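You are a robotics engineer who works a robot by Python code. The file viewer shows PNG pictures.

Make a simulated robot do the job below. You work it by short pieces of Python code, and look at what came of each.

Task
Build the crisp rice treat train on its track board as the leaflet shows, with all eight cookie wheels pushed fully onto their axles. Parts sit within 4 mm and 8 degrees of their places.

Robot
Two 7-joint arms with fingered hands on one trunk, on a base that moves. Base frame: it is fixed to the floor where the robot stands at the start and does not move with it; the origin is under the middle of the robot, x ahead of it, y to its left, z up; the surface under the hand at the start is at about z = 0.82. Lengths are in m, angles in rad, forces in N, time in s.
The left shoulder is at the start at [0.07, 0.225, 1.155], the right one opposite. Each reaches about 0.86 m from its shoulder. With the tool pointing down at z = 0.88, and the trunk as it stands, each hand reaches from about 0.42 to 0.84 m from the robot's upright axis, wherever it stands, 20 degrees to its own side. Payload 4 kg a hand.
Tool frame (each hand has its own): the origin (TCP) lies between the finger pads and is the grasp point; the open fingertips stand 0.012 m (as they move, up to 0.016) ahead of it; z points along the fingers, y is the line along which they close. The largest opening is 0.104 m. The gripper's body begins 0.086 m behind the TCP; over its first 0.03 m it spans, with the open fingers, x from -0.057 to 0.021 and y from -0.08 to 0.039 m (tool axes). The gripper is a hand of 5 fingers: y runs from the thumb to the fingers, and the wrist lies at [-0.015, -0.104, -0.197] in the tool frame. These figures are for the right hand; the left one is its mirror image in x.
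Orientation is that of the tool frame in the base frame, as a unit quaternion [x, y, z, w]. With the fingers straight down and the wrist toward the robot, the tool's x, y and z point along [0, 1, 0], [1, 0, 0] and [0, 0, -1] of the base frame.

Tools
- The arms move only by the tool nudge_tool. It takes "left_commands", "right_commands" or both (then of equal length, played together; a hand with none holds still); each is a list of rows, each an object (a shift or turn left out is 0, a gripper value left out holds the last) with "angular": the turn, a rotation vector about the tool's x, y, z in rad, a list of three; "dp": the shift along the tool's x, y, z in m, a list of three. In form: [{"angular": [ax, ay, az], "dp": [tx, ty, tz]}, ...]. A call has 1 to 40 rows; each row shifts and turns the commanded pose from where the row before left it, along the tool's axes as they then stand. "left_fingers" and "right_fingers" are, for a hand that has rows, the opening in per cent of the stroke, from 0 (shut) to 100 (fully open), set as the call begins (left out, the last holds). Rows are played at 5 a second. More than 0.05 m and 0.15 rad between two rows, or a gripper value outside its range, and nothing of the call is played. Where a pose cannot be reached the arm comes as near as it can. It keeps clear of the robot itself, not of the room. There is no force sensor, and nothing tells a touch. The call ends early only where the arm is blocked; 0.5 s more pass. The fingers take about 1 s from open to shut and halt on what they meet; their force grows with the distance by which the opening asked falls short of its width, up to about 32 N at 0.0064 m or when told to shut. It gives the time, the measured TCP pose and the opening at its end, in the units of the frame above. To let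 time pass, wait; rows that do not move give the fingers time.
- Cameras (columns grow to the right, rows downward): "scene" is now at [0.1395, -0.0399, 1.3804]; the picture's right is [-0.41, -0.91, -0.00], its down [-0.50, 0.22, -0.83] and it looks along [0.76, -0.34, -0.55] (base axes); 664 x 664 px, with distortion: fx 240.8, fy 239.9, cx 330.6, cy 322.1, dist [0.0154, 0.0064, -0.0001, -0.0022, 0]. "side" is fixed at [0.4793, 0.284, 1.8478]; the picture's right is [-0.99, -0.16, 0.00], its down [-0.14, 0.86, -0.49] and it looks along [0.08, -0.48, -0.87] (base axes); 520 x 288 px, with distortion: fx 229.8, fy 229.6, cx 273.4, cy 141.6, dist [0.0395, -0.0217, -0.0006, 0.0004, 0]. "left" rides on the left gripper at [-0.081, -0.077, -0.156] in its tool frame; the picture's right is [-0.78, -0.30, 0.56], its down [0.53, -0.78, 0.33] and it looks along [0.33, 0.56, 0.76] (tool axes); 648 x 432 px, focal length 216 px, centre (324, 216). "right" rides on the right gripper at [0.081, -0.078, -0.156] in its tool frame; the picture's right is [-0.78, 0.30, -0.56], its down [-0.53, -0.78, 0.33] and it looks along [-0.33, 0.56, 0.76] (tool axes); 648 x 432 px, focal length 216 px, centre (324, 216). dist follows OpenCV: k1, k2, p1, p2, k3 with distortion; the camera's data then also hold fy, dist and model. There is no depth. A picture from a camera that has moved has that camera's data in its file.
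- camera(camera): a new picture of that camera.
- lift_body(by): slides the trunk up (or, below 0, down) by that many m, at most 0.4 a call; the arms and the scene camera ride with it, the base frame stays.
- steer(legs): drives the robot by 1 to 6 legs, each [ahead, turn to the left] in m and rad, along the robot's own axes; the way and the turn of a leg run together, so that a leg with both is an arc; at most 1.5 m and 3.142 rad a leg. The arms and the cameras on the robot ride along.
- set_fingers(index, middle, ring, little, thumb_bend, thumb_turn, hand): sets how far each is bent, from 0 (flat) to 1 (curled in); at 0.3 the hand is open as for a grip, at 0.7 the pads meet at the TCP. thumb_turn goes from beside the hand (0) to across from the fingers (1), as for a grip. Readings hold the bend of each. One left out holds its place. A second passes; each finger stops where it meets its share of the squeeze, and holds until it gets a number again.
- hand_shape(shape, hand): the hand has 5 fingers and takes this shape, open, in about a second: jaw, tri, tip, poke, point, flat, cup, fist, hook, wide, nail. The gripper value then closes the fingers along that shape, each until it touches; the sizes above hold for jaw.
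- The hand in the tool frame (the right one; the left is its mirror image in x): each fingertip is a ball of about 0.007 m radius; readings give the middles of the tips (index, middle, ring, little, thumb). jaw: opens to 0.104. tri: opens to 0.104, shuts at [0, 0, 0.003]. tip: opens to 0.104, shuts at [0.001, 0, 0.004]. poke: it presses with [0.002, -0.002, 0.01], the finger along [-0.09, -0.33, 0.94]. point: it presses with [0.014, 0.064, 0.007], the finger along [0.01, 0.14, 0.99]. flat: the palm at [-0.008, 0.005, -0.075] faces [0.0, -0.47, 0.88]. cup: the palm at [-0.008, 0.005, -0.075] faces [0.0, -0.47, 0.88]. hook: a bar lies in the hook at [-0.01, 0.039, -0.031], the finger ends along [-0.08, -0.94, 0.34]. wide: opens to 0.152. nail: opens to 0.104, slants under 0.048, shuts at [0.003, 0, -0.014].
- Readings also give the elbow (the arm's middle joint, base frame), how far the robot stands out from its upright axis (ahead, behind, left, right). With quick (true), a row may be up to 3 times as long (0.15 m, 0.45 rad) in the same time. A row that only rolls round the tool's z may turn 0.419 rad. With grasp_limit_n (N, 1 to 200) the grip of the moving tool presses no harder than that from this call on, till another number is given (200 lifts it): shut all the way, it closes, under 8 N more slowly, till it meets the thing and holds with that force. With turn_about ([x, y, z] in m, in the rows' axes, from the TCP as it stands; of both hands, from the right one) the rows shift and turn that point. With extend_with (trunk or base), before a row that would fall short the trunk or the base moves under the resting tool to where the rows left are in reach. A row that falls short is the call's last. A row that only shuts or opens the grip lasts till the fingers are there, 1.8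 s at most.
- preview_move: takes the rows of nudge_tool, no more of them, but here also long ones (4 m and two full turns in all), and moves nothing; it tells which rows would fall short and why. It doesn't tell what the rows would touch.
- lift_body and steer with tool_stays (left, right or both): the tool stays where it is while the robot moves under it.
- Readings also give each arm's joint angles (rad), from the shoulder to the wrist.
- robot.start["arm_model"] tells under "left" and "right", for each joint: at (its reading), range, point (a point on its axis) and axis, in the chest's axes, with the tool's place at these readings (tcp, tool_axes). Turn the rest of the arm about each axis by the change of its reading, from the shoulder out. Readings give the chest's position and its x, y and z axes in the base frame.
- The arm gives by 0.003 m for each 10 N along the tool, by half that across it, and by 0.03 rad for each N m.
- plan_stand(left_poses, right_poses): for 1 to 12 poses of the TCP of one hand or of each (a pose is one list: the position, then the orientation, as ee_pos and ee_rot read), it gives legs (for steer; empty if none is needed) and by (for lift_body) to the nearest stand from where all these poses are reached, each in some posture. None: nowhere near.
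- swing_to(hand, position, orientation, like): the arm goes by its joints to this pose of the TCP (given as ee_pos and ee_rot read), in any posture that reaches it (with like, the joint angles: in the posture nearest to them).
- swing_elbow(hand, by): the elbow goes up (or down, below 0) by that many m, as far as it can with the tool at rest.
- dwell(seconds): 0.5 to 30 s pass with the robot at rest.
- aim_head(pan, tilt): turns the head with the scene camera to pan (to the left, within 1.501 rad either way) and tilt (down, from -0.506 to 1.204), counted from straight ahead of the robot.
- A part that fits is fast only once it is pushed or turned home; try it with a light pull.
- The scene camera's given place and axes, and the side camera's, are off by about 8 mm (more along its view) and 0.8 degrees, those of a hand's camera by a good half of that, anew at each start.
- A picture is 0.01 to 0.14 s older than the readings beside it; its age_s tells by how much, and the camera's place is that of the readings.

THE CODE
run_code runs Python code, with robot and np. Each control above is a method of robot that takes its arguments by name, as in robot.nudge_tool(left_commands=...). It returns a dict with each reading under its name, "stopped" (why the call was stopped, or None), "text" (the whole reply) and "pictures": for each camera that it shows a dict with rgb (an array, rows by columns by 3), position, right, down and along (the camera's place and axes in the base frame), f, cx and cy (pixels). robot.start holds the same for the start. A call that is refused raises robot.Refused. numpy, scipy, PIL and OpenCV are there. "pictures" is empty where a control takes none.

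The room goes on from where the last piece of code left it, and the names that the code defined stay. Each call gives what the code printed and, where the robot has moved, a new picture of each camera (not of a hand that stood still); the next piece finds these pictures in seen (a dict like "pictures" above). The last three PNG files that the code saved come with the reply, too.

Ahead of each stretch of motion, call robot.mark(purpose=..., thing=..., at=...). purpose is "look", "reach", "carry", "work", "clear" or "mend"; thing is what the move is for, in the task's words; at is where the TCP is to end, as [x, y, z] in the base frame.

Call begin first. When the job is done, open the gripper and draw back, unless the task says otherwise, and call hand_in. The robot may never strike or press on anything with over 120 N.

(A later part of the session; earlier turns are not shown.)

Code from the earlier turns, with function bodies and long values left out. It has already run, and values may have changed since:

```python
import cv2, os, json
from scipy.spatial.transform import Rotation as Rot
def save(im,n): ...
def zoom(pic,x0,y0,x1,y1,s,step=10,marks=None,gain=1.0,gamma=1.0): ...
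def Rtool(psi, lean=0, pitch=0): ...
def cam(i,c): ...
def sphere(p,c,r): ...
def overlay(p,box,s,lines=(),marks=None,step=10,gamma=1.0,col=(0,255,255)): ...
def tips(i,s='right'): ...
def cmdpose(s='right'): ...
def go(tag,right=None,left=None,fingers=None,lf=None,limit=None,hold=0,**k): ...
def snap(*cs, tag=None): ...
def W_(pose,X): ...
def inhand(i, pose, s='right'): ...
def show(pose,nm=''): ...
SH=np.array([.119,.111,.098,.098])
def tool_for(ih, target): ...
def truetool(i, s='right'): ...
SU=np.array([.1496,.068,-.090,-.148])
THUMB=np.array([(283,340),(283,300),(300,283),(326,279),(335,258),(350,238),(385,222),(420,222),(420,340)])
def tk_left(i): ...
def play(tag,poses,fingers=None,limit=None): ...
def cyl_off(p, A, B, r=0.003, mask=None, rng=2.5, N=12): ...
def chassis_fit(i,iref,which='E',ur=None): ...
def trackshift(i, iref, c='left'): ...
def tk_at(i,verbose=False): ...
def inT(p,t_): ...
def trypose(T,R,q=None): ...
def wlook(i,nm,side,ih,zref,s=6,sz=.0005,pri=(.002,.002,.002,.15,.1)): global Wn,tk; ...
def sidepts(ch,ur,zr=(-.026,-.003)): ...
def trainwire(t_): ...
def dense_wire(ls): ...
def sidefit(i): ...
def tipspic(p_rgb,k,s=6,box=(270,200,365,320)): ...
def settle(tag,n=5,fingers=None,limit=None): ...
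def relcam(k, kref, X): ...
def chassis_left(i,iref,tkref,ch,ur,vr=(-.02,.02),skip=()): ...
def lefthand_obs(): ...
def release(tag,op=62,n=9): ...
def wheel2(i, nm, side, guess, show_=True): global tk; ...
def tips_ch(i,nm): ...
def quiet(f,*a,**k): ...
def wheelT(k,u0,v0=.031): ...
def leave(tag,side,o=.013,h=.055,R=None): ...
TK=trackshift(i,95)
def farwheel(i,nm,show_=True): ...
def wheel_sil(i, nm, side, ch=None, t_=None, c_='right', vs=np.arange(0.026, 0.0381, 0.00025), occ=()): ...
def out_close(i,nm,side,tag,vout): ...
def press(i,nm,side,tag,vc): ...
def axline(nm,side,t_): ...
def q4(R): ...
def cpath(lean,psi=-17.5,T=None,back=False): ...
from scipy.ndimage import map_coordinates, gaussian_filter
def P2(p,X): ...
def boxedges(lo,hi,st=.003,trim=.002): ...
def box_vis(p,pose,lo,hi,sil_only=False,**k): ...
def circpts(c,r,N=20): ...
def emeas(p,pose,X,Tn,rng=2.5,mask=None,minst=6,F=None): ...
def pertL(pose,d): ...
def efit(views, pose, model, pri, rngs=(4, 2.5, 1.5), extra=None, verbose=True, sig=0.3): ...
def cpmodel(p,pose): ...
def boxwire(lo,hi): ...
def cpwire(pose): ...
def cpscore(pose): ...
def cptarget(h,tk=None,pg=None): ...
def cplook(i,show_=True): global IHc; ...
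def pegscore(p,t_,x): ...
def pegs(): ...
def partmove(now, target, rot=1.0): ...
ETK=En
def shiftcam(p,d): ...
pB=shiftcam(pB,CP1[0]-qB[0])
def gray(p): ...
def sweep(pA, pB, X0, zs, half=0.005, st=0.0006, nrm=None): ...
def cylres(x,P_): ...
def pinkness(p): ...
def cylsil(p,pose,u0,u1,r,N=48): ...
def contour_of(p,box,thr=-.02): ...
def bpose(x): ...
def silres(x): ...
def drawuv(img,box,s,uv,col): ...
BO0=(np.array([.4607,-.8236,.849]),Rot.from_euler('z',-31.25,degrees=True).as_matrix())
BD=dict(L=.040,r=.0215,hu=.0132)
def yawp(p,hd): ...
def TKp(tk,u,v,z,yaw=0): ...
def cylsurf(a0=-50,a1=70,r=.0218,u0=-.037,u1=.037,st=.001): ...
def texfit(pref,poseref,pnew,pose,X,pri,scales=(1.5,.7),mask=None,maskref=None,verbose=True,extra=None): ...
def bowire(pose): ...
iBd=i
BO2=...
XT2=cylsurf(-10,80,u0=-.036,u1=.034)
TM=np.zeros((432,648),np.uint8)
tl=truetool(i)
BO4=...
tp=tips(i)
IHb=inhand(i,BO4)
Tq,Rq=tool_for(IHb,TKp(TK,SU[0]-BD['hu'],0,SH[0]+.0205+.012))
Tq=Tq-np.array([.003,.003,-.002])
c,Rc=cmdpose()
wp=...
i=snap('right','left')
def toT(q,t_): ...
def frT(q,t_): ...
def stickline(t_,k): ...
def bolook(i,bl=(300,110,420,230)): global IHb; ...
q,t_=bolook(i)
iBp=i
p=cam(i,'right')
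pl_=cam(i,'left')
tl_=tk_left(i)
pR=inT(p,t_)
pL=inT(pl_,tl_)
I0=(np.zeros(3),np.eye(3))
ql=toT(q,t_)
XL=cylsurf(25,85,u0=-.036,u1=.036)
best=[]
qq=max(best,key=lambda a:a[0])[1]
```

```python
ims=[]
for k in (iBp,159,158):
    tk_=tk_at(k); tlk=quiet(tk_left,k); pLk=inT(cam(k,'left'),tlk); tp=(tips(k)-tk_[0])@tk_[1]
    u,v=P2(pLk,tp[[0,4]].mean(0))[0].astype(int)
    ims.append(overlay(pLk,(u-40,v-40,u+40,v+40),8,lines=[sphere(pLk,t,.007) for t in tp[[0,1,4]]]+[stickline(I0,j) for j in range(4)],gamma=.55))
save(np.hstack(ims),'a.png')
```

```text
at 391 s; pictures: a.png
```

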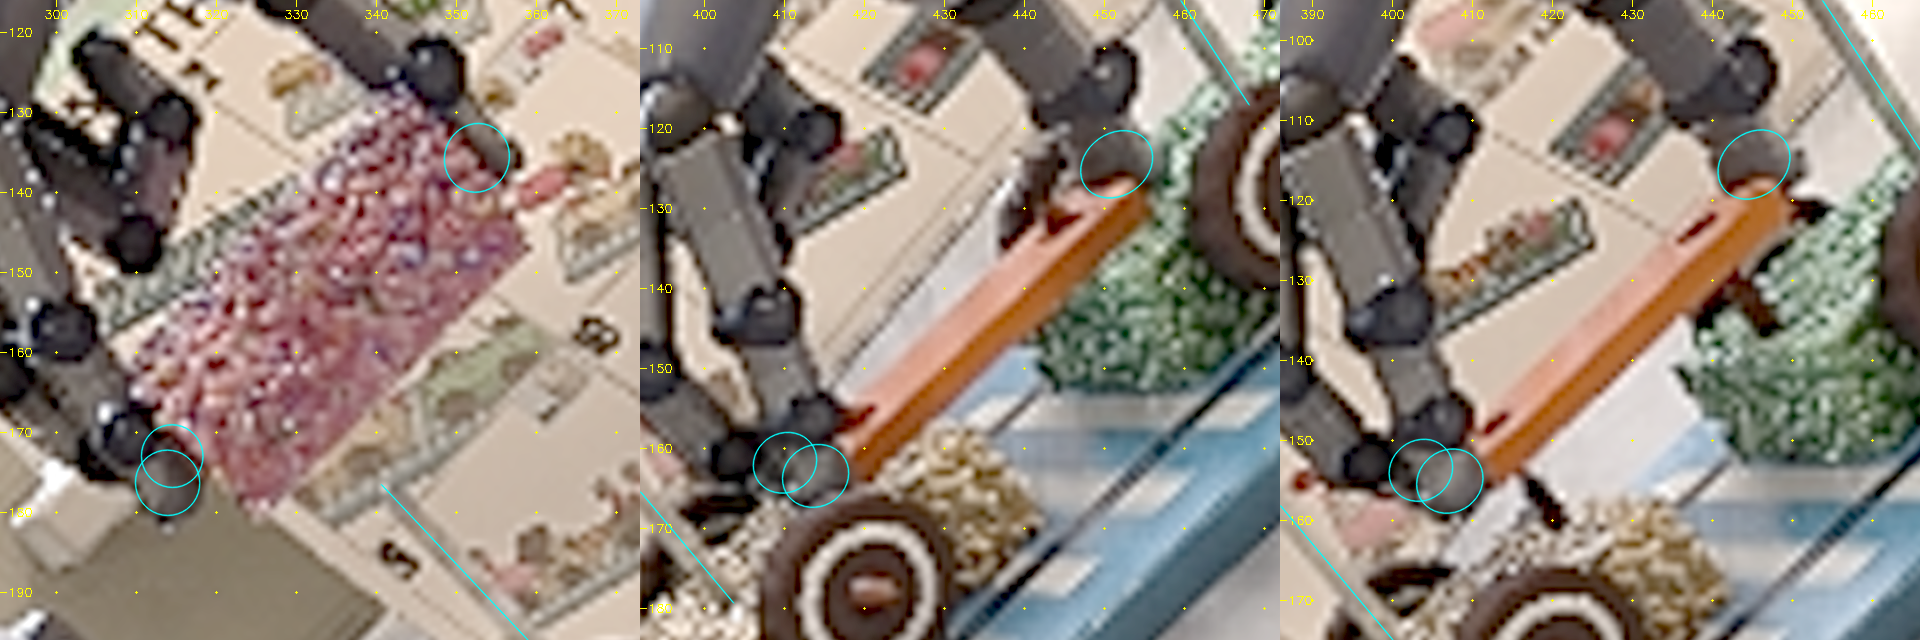

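```python
def featc(p,s):
    g=np.log(p['rgb'].astype(np.float32)+12); g=np.dstack([g.mean(-1)*.5,(g[...,0]-g[...,1])*1.5,(g[...,2]-g[...,1])*1.5])
    return gaussian_filter(g,(s,s,0))-gaussian_filter(g,(s*5,s*5,0))
def Sm(F,uv): return np.stack([map_coordinates(F[...,c],[uv[:,1],uv[:,0]],order=1,mode='nearest') for c in range(F.shape[2])],-1)
FR_=featc(pR,1.3); FL_=featc(pL,.6)
dirR=(pR['position']-ql[0])/np.linalg.norm(pR['position']-ql[0]); lat=np.cross([0,0,1],dirR); lat/=np.linalg.norm(lat)
def pc(s_,l_,r):
    pose=(ql[0]+s_*dirR,ql[1]); X=W_(pose,cylsurf(25,90,r=r,u0=-.034,u1=.034))
    a=Sm(FR_,P2(pR,X)); b=Sm(FL_,P2(pL,X+[l_,0,0])); return np.corrcoef(a.ravel(),b.ravel())[0,1]
for r_ in (.0205,.0218,.023):
    T_=np.array([[pc(s_,l_,r_) for l_ in np.arange(-.003,.0031,.0005)] for s_ in np.arange(-.002,.0101,.0005)])
    a,b=np.unravel_index(T_.argmax(),T_.shape); print(r_,'s',-2+a*.5,'du left',-3+b*.5,round(T_.max(),2))
# side view from the left camera on the plane v=0, and top view from the right camera
def planeview(p,O,ex,ey,x0,x1,y0,y1,res=.00015,step=.01,gamma=.7):
    xs=np.arange(x0,x1,res); ys=np.arange(y1,y0,-res); Xg,Yg=np.meshgrid(xs,ys)
    uv=P2(p,np.asarray(O)+Xg.reshape(-1,1)*np.asarray(ex)+Yg.reshape(-1,1)*np.asarray(ey)).astype(np.float32).reshape(len(ys),len(xs),2)
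    im=cv2.remap(p['rgb'],uv[...,0],uv[...,1],cv2.INTER_CUBIC); im=np.ascontiguousarray((255*(im/255.)**gamma).astype(np.uint8))
    for x in np.arange(np.ceil(x0/step)*step,x1,step):
        cv2.putText(im,'%d'%round(x*1e3),(int((x-x0)/res)-12,12),0,.4,(255,255,0),1)
        for y in np.arange(np.ceil(y0/step)*step,y1,step):
            cv2.circle(im,(int(round((x-x0)/res)),int(round((y1-y)/res))),1,(0,255,255),-1)
    for y in np.arange(np.ceil(y0/step)*step,y1,step): cv2.putText(im,'%d'%round(y*1e3),(2,int((y1-y)/res)+4),0,.4,(255,255,0),1)
    return im
save(planeview(pL,(0,0,0),(-1,0,0),(0,0,1),-.2,-.07,.09,.2,res=.00012),'a.png')
```

```text
0.0205 s 7.5 du left 1.0 0.45
0.0218 s 6.0 du left 1.0 0.45
0.023 s 4.5 du left 1.0 0.45
at 391 s; pictures: a.png
```

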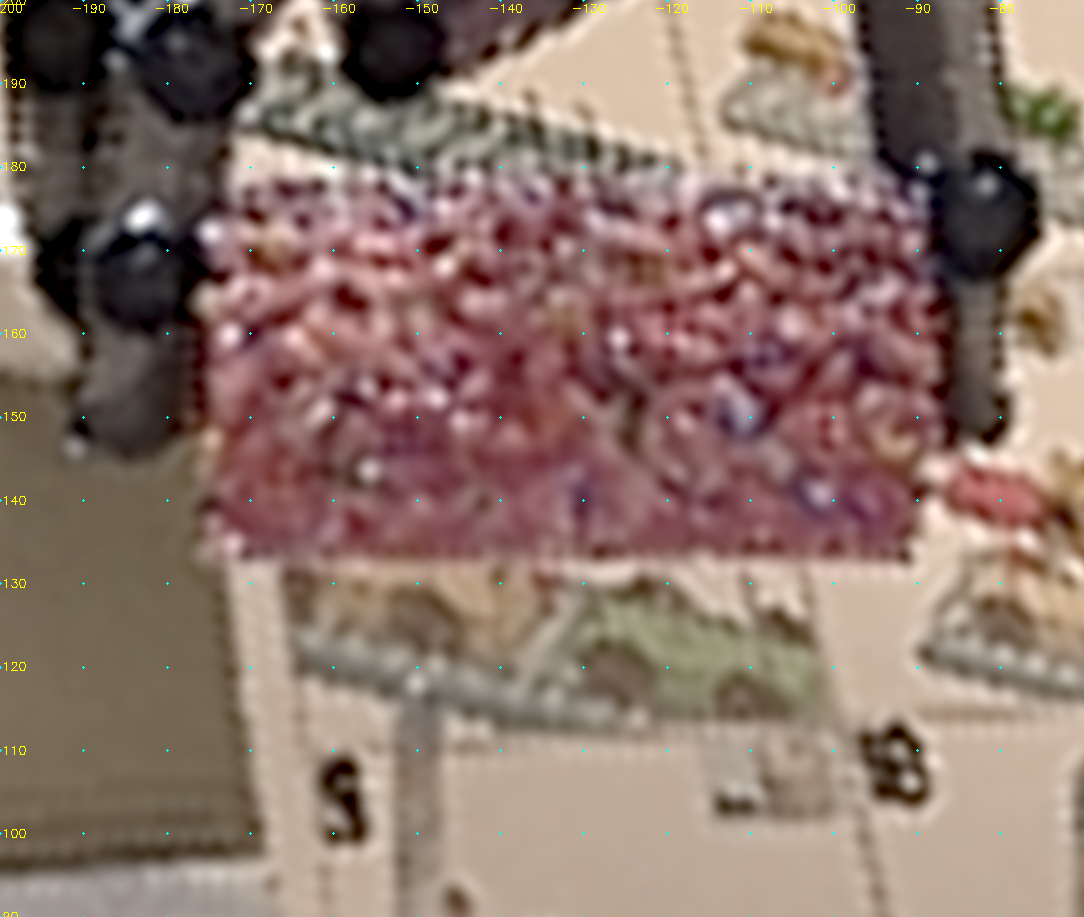

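```python
qlc=(np.array([.1335,.0014,.1557]),Rot.from_euler('ZYX',[.1,.3,.9],degrees=True).as_matrix())
BD['hu']=.0124; BD['r']=.0215
BREF=(cam(iBp,'right'),frT(qlc,t_)); IHb=inhand(iBp,BREF[1])
XT3=cylsurf(-10,80,r=.022,u0=-.036,u1=.034)
S0=np.array([.1494,-.0003])     # stick 0 as the right camera sees it
def bowire(pose):
    a=np.linspace(0,2*np.pi,41); r=.0225
    L=[W_(pose,np.c_[np.full(41,u),r*np.cos(a),r*np.sin(a)]) for u in (-.041,.041)]
    h=circpts((BD['hu'],0,.021),.004,24)[0]; L.append(W_(pose,np.vstack([h,h[:1]])))
    L.append(W_(pose,np.array([[BD['hu'],0,.021],[BD['hu'],0,-.022]])))
    return L
def bolook(i):
    global IHb
    p=cam(i,'right'); tl=truetool(i)
    q,n_=texfit(*BREF,p,(tl[0]+tl[1]@IHb[0],tl[1]@IHb[1]),XT3,(.002,.002,.001,.03,.02,.02),scales=(1.4,.8),mask=TM,maskref=TM); IHb=inhand(i,q)
    t_=tk_at(i,True); ql=toT(q,t_); hs=W_(ql,np.array([[BD['hu'],0,.021],[BD['hu'],0,-.022]]))
    print('in hand',np.round(IHb[0]*1e3,1),'hole top',np.round((hs[0]-np.r_[S0,0])*1e3,1),'bottom',np.round((hs[1]-np.r_[S0,0])*1e3,1),'ypr',np.round(Rot.from_matrix(ql[1]).as_euler('ZYX',degrees=True),1))
    pL=inT(cam(i,'left'),quiet(tk_left,i)); z=ql[0][2]
    a=overlay(p,(255,170,385,330),5,lines=bowire(q)+[stickline(t_,0)]); b=planeview(pL,(0,0,0),(-1,0,0),(0,0,1),-.2,-.06,round(z,3)-.055,round(z,3)+.065,res=.00015)
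    h=min(len(a),len(b)); save(np.hstack([a[:h],b[:h]]),'a.png')
    return q,t_
q=BREF[1]
tg=partmove(q,TKp(t_,S0[0]-BD['hu'],S0[1],.1185+.004+.0224))
r=go('bo_near',right=[tg],v=.04)
i=snap('right','left'); q,t_=bolook(i)
```

```text
bo_near right t 391.3 fk [0.7485 0.1407 0.9824] fk-cmd [ 3.1  1.1 -2.9] ee-cmd [ 2.7  1.6 -2.5] rot fk [ 6.4  3.3 -1.2] ee [5.7 3.9 0.4] w 0.0856 
   q [1.361, 0.082, -0.949, 0.888, 0.918, -1.223, 0.079] elbow [0.5382, -0.2047, 1.0959] chest z 1.1534
texfit ncc 0.98 n 2450 d [-0.1  0.1  0.1  4.7  2.  -1.1] sd [0.3 0.2 0.4 9.6 6.1 3.9]
track 169 right n 92 mad 0.06 d mm/mrad [ 0.9  1.8 -0.6 -0.4 -1.1  1.1] bias [ 0.    0.01 -0.24] sd [0.1 0.1 0.3 2.7 2.1 0.9]
in hand [2.4 0.3 3.6] hole top [ -0.9  -0.5 166.1] bottom [ -0.9  -0.1 123.1] ypr [-0.3 -0.1  0.5]
at 391 s; pictures: scene, right, side, a.png
```

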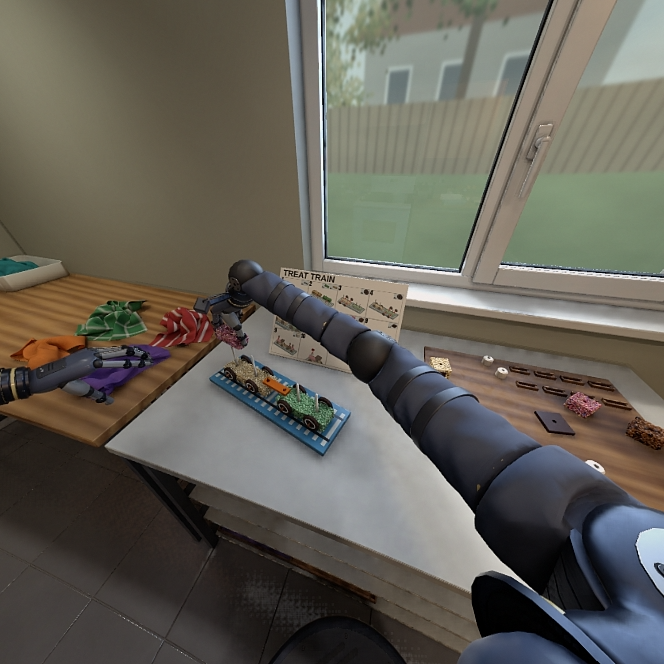

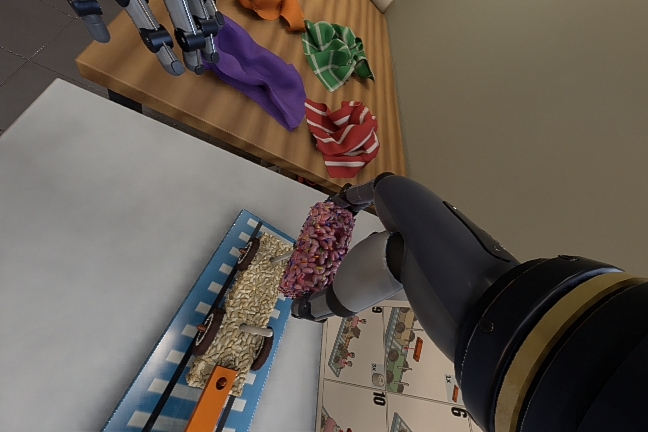

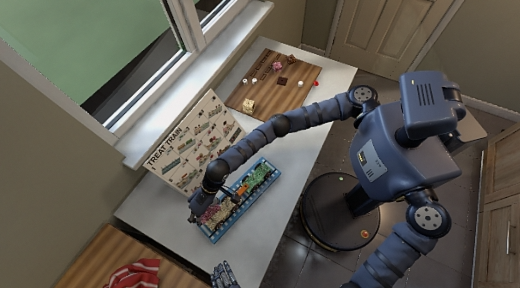

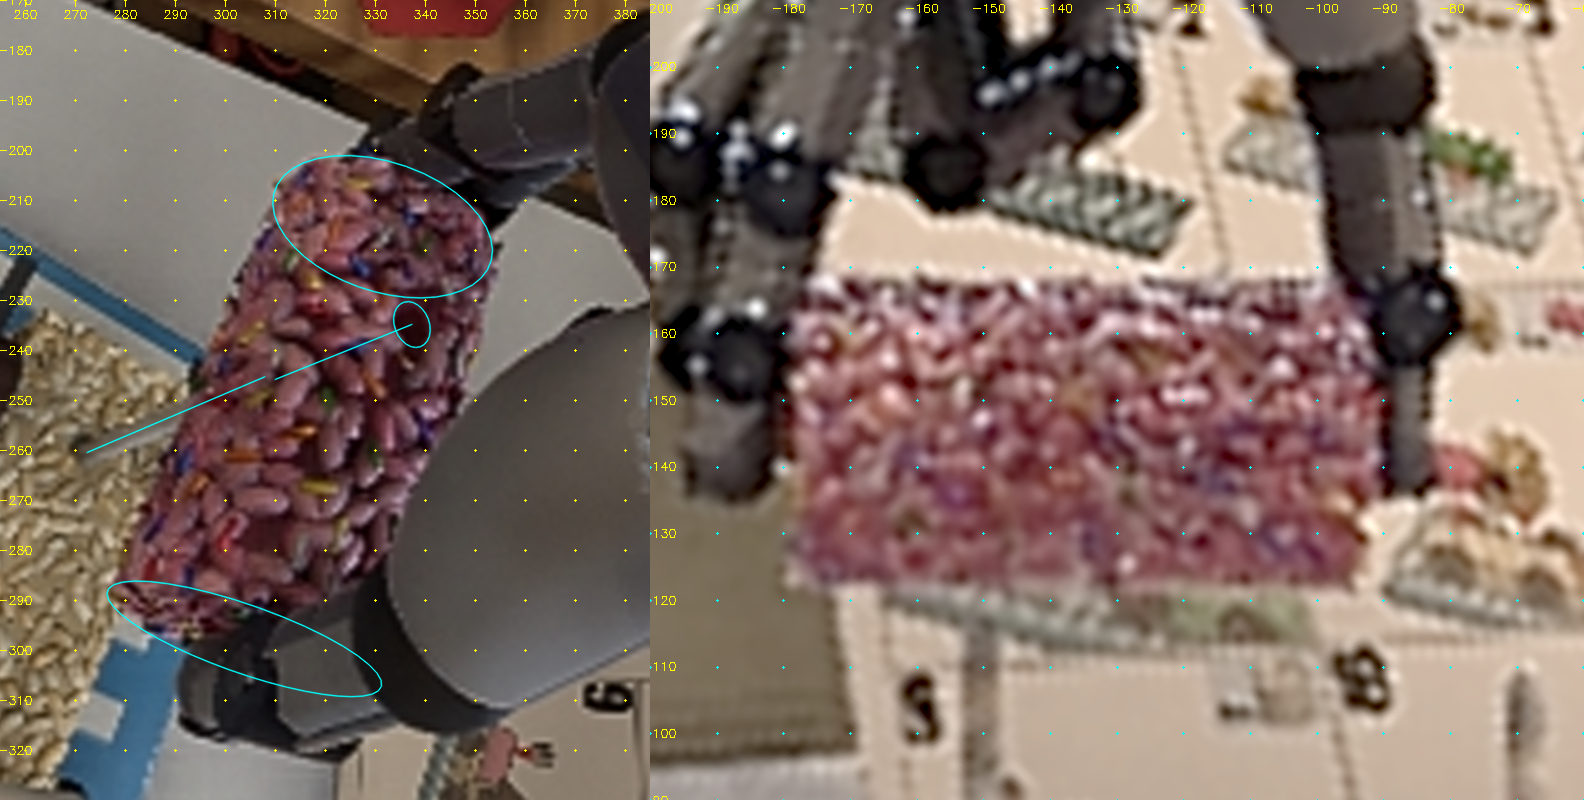

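```python
def bomove(h,rot=0): return partmove(q,TKp(t_,S0[0]-BD['hu'],S0[1],.0301+.0224+h),rot=rot)
r=go('bo_in1',right=[bomove(.089),bomove(.06)],v=.025)
i=snap('right','left'); q,t_=bolook(i); trackshift(i,98)
```

```text
bo_in1 right t 393.2 fk [0.7491 0.1403 0.9501] fk-cmd [ 3.   1.6 -2.5] ee-cmd [ 2.6  3.1 -2.9] rot fk [-2.4  0.   0.4] ee [-1.8 -0.   0.4] w 0.0856 
   q [1.312, 0.077, -0.963, 0.878, 0.892, -1.176, 0.073] elbow [0.5321, -0.2071, 1.0802] chest z 1.1539
texfit ncc 0.89 n 2450 d [-0.4  0.2  0.   5.2  4.3 -2.2] sd [ 0.3  0.3  0.4 10.1  6.2  4. ]
track 170 right n 78 mad 0.05 d mm/mrad [-0.2  0.1 -0.2 -0.1  0.5  3.3] bias [ 0.05 -0.02 -0.26] sd [0.1 0.1 0.3 2.7 2.1 1. ]
in hand [ 2.6 -0.1  3.6] hole top [ -0.3   0.3 133.5] bottom [-0.6  0.6 90.5] ypr [-0.4  0.4  0.3]
board du 0.3 dv 0.4 mm yaw 0.07 deg ncc 0.95
at 393 s; pictures: scene, right, side, a.png
```

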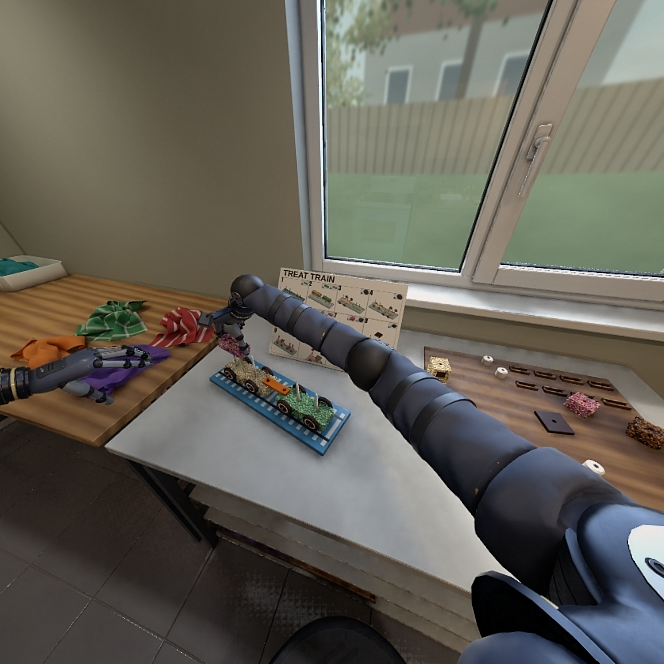

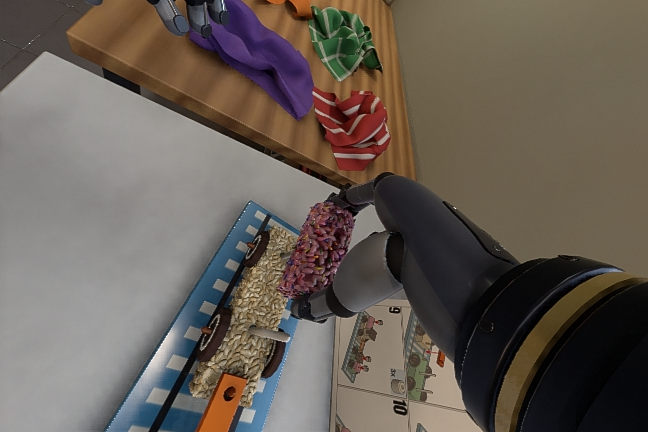

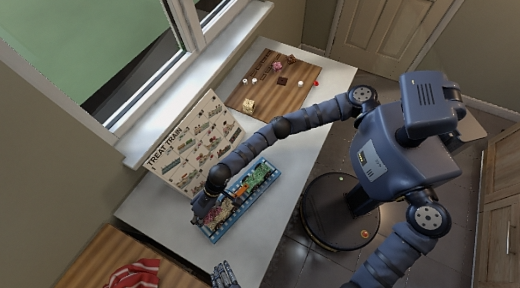

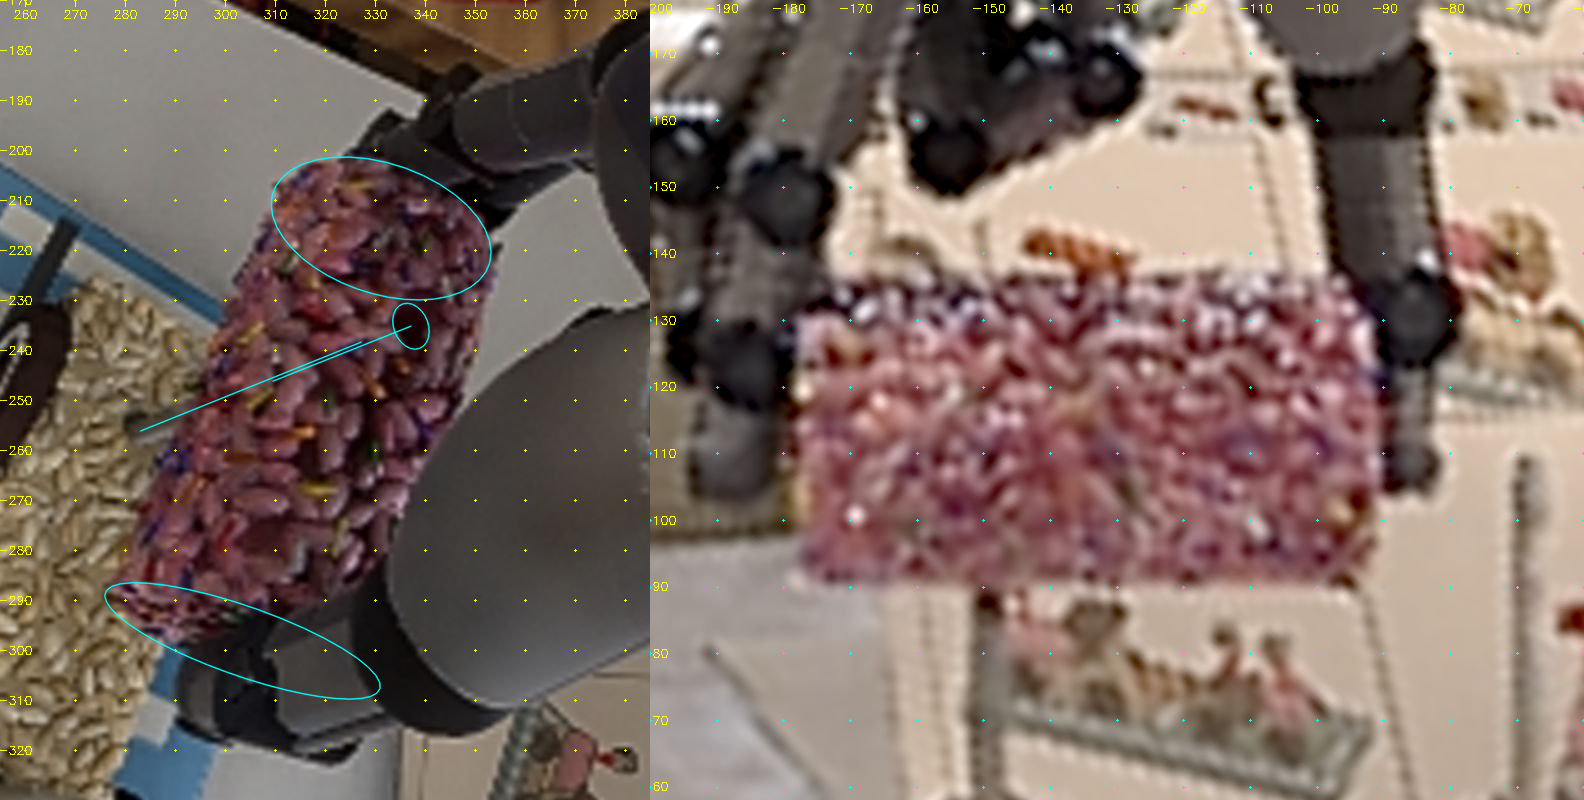

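```python
r=go('bo_in2',right=[bomove(.01),bomove(.0003)],v=.035)
i=snap('right','left'); q,t_=bolook(i); trackshift(i,98)
```

```text
bo_in2 right t 395.7 fk [0.7502 0.1417 0.8922] fk-cmd [ 3.8  1.5 -0.6] ee-cmd [ 4.4  1.  -0.5] rot fk [ 3.4 -3.2  0.8] ee [ 5.9 -2.4  0.4] w 0.086 
   q [1.236, 0.08, -1.009, 0.848, 0.883, -1.061, 0.065] elbow [0.5255, -0.2092, 1.0541] chest z 1.1532
texfit ncc 0.80 n 2450 d [-0.6  0.4 -0.  10.1 -0.6 -2.6] sd [0.3 0.2 0.4 9.5 5.9 3.7]
track 171 right n 60 mad 0.05 d mm/mrad [ 1.   1.  -0.1 -0.5 -0.   3.4] bias [ 0.15 -0.01 -0.26] sd [0.1 0.1 0.3 3.  2.1 1.1]
in hand [ 3.  -0.7  3.6] hole top [-0.4 -0.4 75.5] bottom [-0.4  0.3 32.5] ypr [-0.6  0.   1. ]
board du 0.6 dv 0.5 mm yaw 0.08 deg ncc 0.95
at 396 s; pictures: scene, right, side, a.png
```

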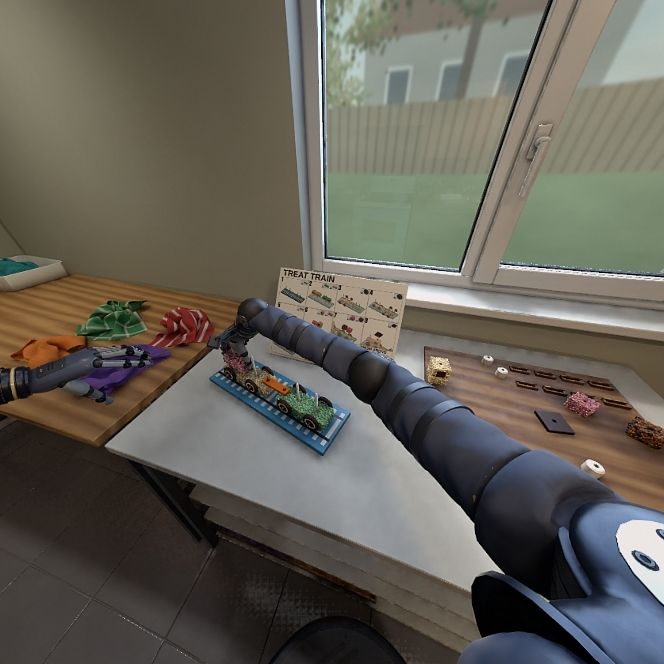

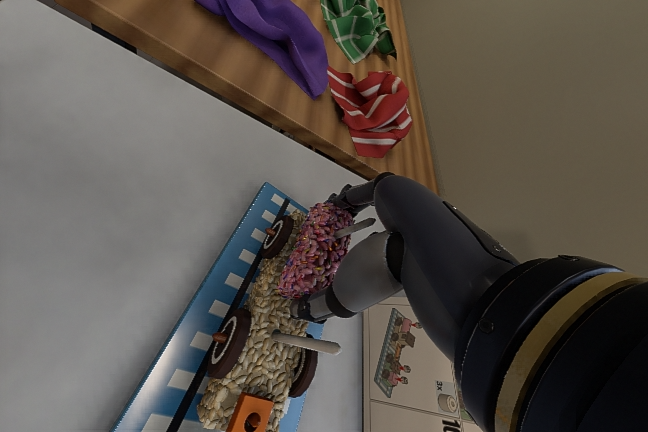

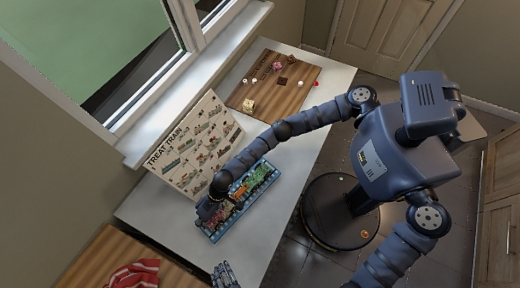

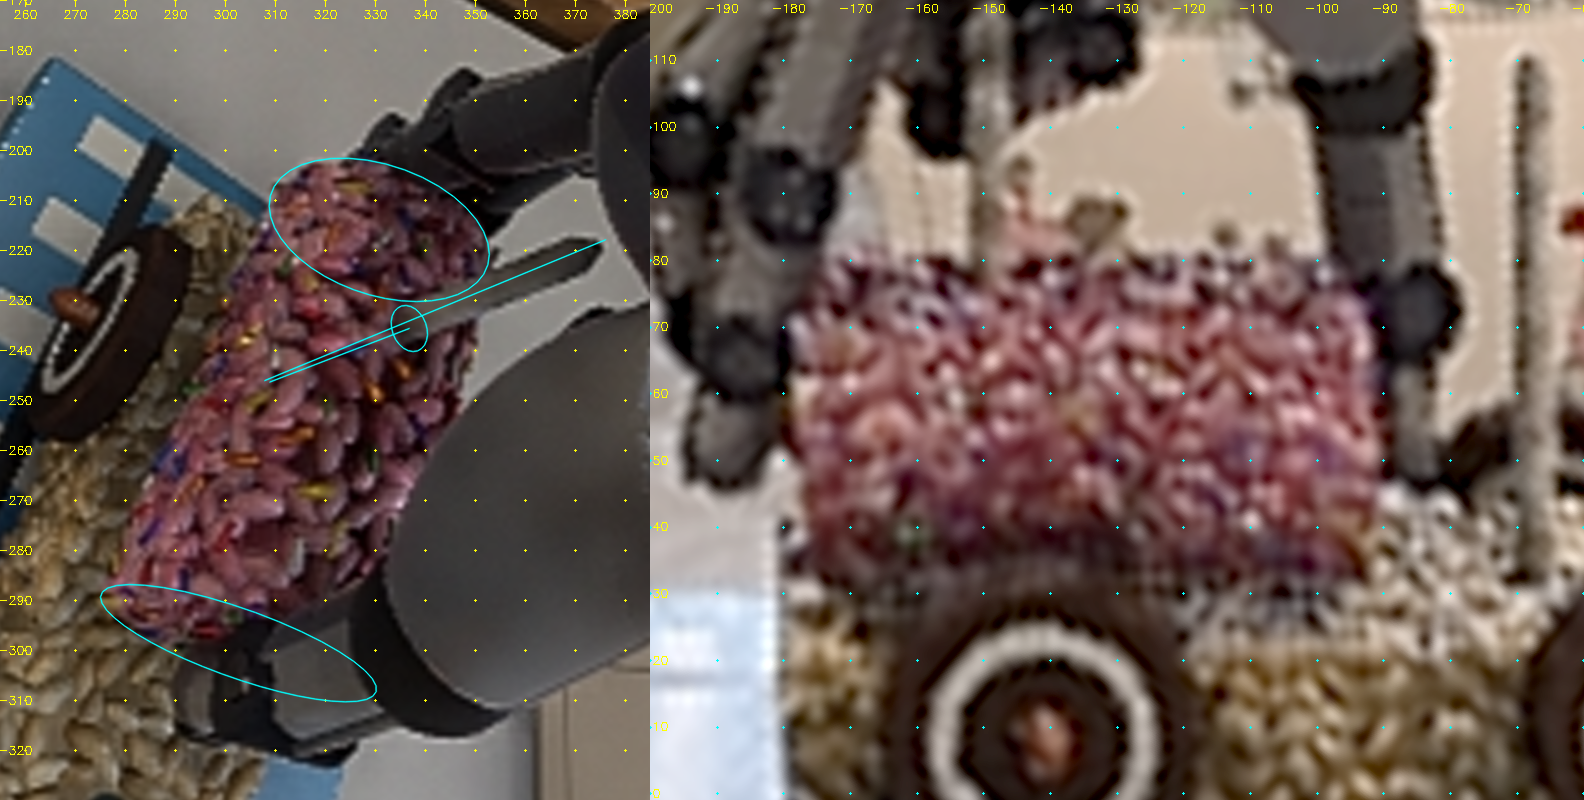

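```python
c,Rc=cmdpose()
d=TK[1]@np.array([-.0008,0,-.0025])
r=play('bo_seat',[(c+d*.5,Rc),(c+d,Rc),(c+d,Rc)])
i=snap('right','left'); q,t_=bolook(i); trackshift(i,98)
```

```text
bo_seat right t 396.3 fk [0.7502 0.14   0.8918] fk-cmd [5.5 1.8 1.4] ee-cmd [5.7 2.9 1.9] rot fk [ 3.5 -5.8 -1. ] ee [ 5.3 -4.3  0.4] w 0.0861 
   q [1.236, 0.08, -1.009, 0.846, 0.881, -1.059, 0.065] elbow [0.5253, -0.209, 1.0535] chest z 1.1525
texfit ncc 0.81 n 2450 d [ 0.2  0.   0.   7.5  3.5 -2.3] sd [0.3 0.2 0.4 9.7 5.9 3.8]
track 172 right n 58 mad 0.07 d mm/mrad [-0.   0.  -0.5 -0.3  0.2  1.9] bias [ 0.15 -0.02 -0.25] sd [0.1 0.1 0.3 3.  2.1 1.1]
in hand [ 3.  -0.5  3.5] hole top [-0.5 -0.4 75.5] bottom [-0.5  0.5 32.5] ypr [-0.7  0.1  1.3]
board du 1.3 dv 1.0 mm yaw 0.13 deg ncc 0.94
at 396 s; pictures: scene, side, a.png
```

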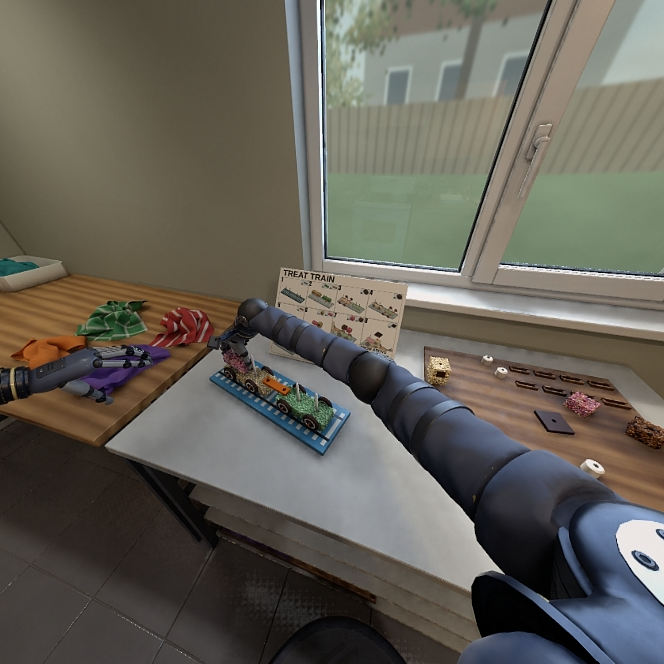

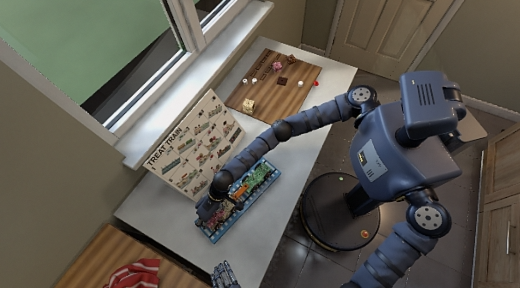

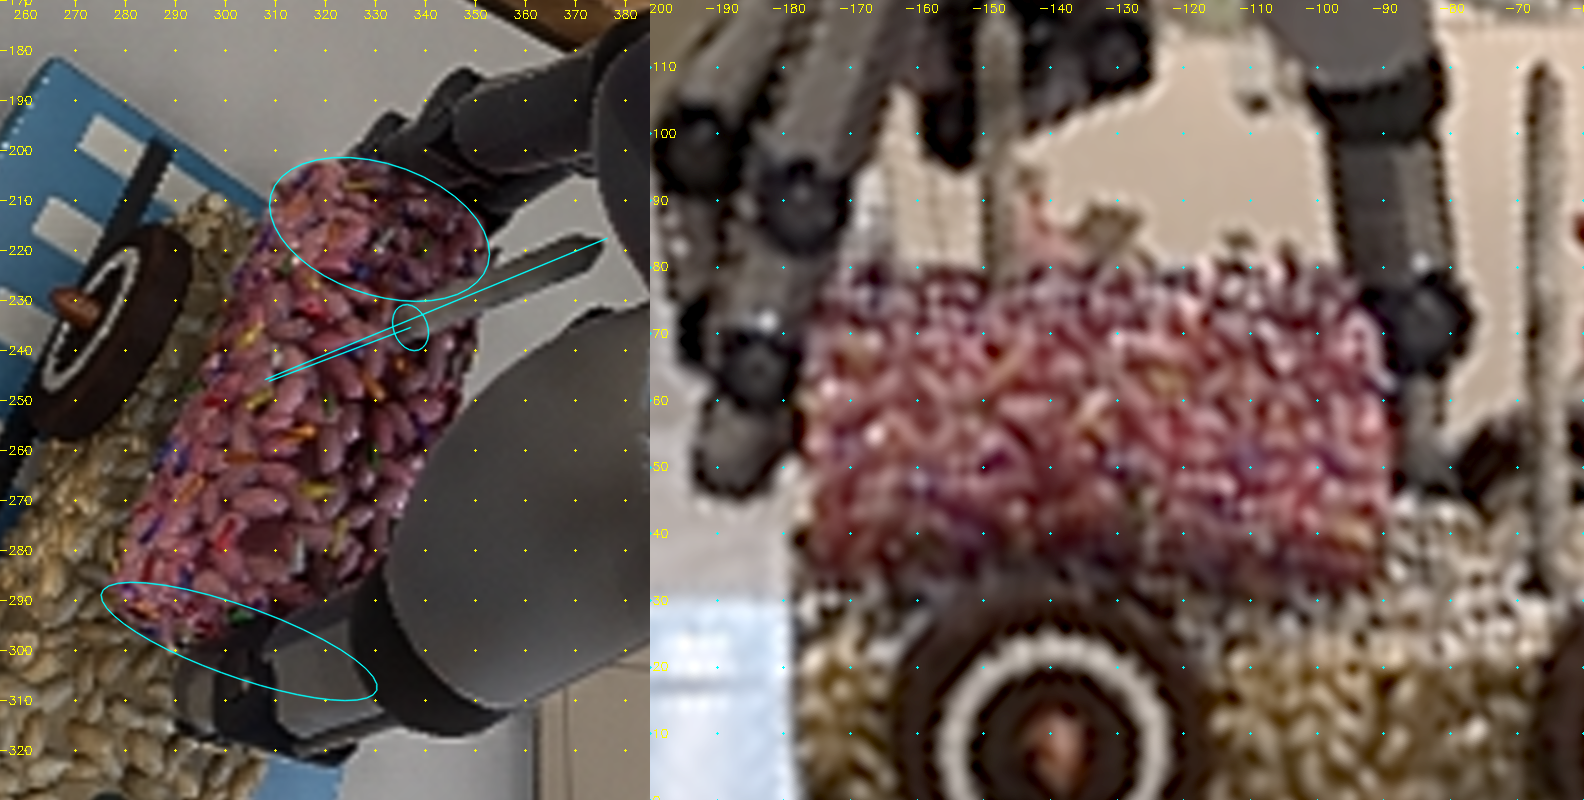

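```python
c,Rc=cmdpose()
d=TK[1]@np.array([.0008,0,.004])
r=play('bo_unload',[(c+d*.5,Rc),(c+d,Rc)])
robot.mark(purpose='clear',thing='pink boiler',at=[float(x) for x in c+[0,0,.10]])
r=settle('bo_open',9,fingers=89)
i=snap('right','left'); q,t_=bolook(i); trackshift(i,98)
tp=tips(i); print('tips in boiler frame mm\n',np.round((tp-q[0])@q[1]*1e3,1)[[0,1,4]])
```

```text
bo_unload right t 397.0 fk [0.7503 0.1401 0.892 ] fk-cmd [ 3.5  1.2 -2.3] ee-cmd [ 3.8  2.3 -1.8] rot fk [ 1.9 -2.3  0.3] ee [ 4.  -1.8  0.5] w 0.0862 
   q [1.236, 0.08, -1.007, 0.85, 0.881, -1.065, 0.066] elbow [0.5278, -0.2082, 1.0535] chest z 1.1526
bo_open t 399.7 w 0.0937 tips [[0.0084, 0.0548, 0.0039], [0.0002, -0.0548, 0.0023]] [0.32, 0.38, 0.98, 0.99, 0.33, 0.98]
texfit ncc 0.78 n 2450 d [ -1.1   0.3  -0.7 -19.4  -3.   16.7] sd [0.3 0.2 0.4 9.9 6.2 4. ]
track 174 right n 56 mad 0.07 d mm/mrad [-0.1 -0.6 -0.8 -0.   0.3  0.5] bias [ 0.14 -0.02 -0.26] sd [0.1 0.1 0.3 3.  2.1 1.1]
in hand [ 3.4 -1.6  4.1] hole top [-0.6 -0.2 75.9] bottom [-0.7  0.  32.9] ypr [0.2 0.1 0.3]
board du 0.2 dv 0.3 mm yaw 0.04 deg ncc 0.94
tips in boiler frame mm
 [[ 56.5   4.    0.8]
 [ 50.2 -13.3   1.9]
 [-53.3  -2.1   1.3]]
at 400 s; pictures: scene, right, side, a.png
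```

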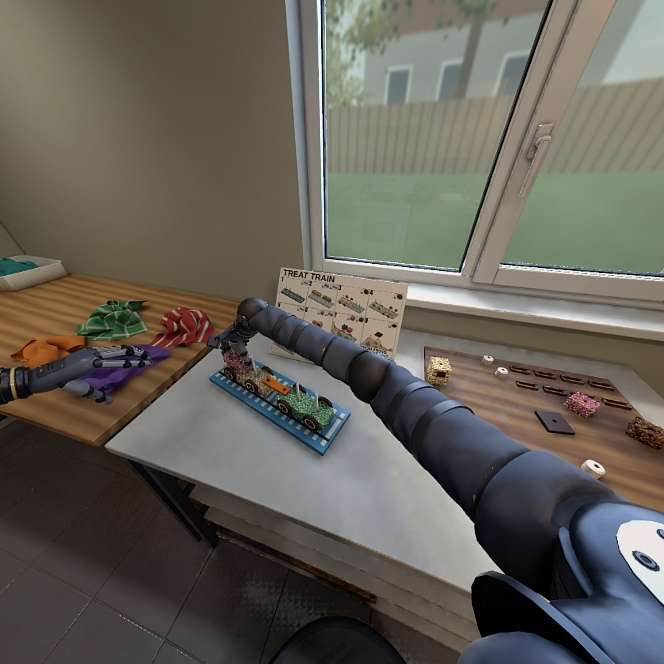

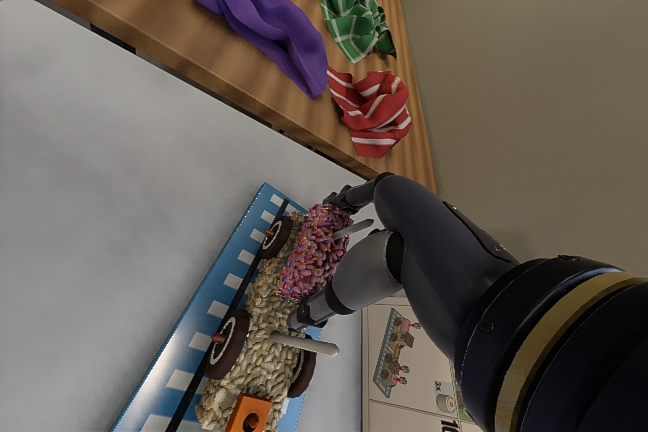

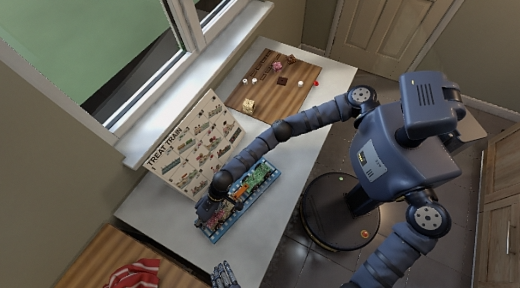

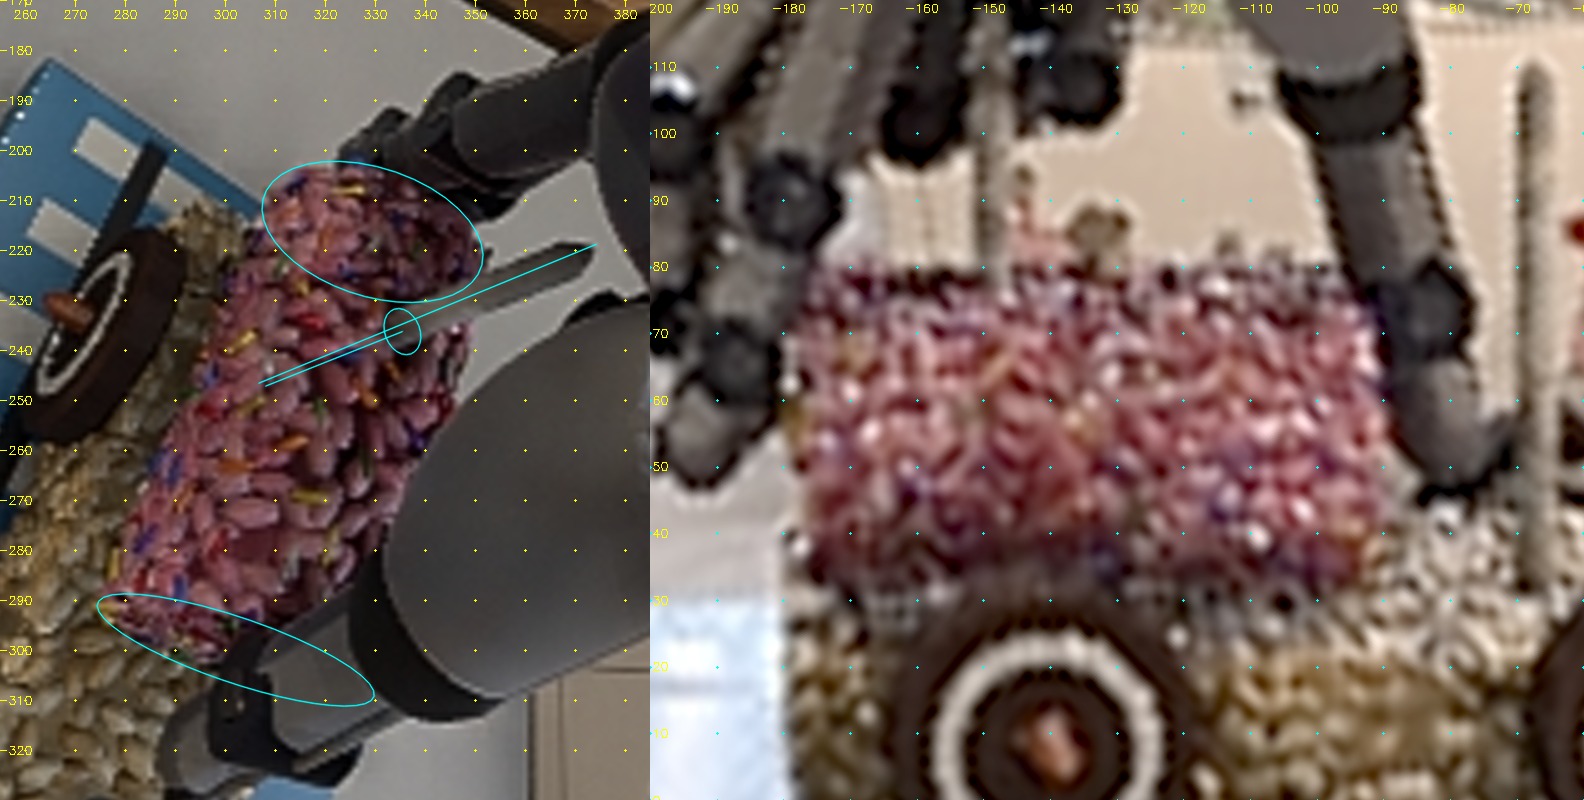

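```python
c,Rc=cmdpose(); u_=TK[1][:,0]
BOTK=toT(q,t_)
ps=[(c+[0,0,z]+u_*min(z/.02,1)*.001,Rc) for z in (.002,.006,.012,.02,.032,.048,.066,.082,.092)]
r=play('bo_leave',ps)
i=snap('right','left'); iBo=i
p=cam(i,'right'); t_=tk_at(i,True)
q,n_=texfit(*BREF,p,frT(BOTK,t_),XT3,(.003,.003,.003,.03,.02,.05),scales=(1.6,.8),mask=TM,maskref=TM); show(toT(q,t_),'boiler in track')
trackshift(i,98); En=chassis_fit(i,162,'E') if False else ETK
for nm,side,ch in (('eR',1,ETK),('eF',1,ETK)):
    try: v_,im=wheel_sil(i,nm,side,ch=ch)
    except Exception as e: print(nm,e)
pL=inT(cam(i,'left'),quiet(tk_left,i))
save(planeview(pL,(0,0,0),(-1,0,0),(0,0,1),-.2,.02,-.02,.13,res=.0002),'a.png')
```

```text
bo_leave right t 402.0 fk [0.752  0.1423 0.9834] fk-cmd [ 4.3  2.3 -2.9] ee-cmd [ 4.9  2.8 -2.1] rot fk [ 2.6  0.1 -1.1] ee [ 2.  -1.2  2.4] w 0.0943 
   q [1.374, 0.066, -0.951, 0.853, 0.92, -1.216, 0.065] elbow [0.5341, -0.2, 1.0986] chest z 1.1527
track 175 right n 86 mad 0.06 d mm/mrad [ 0.4  1.1 -0.4  0.3 -0.7  2.2] bias [ 0.02 -0.01 -0.24] sd [0.1 0.1 0.3 2.7 2.2 1. ]
texfit ncc 0.73 n 2450 d [  0.8  -0.1  -1.1  23.8 -20.5   3.8] sd [ 0.5  0.4  1.  16.1 12.   5.8]
boiler in track [ 0.1372 -0.0005  0.0538] ypr [ 0.42 -1.09  1.66]
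board du 0.1 dv 0.2 mm yaw 0.03 deg ncc 0.95
175 eR 1 v 31.0
175 eF 1 v 29.5
at 402 s; pictures: scene, right, side, a.png
```

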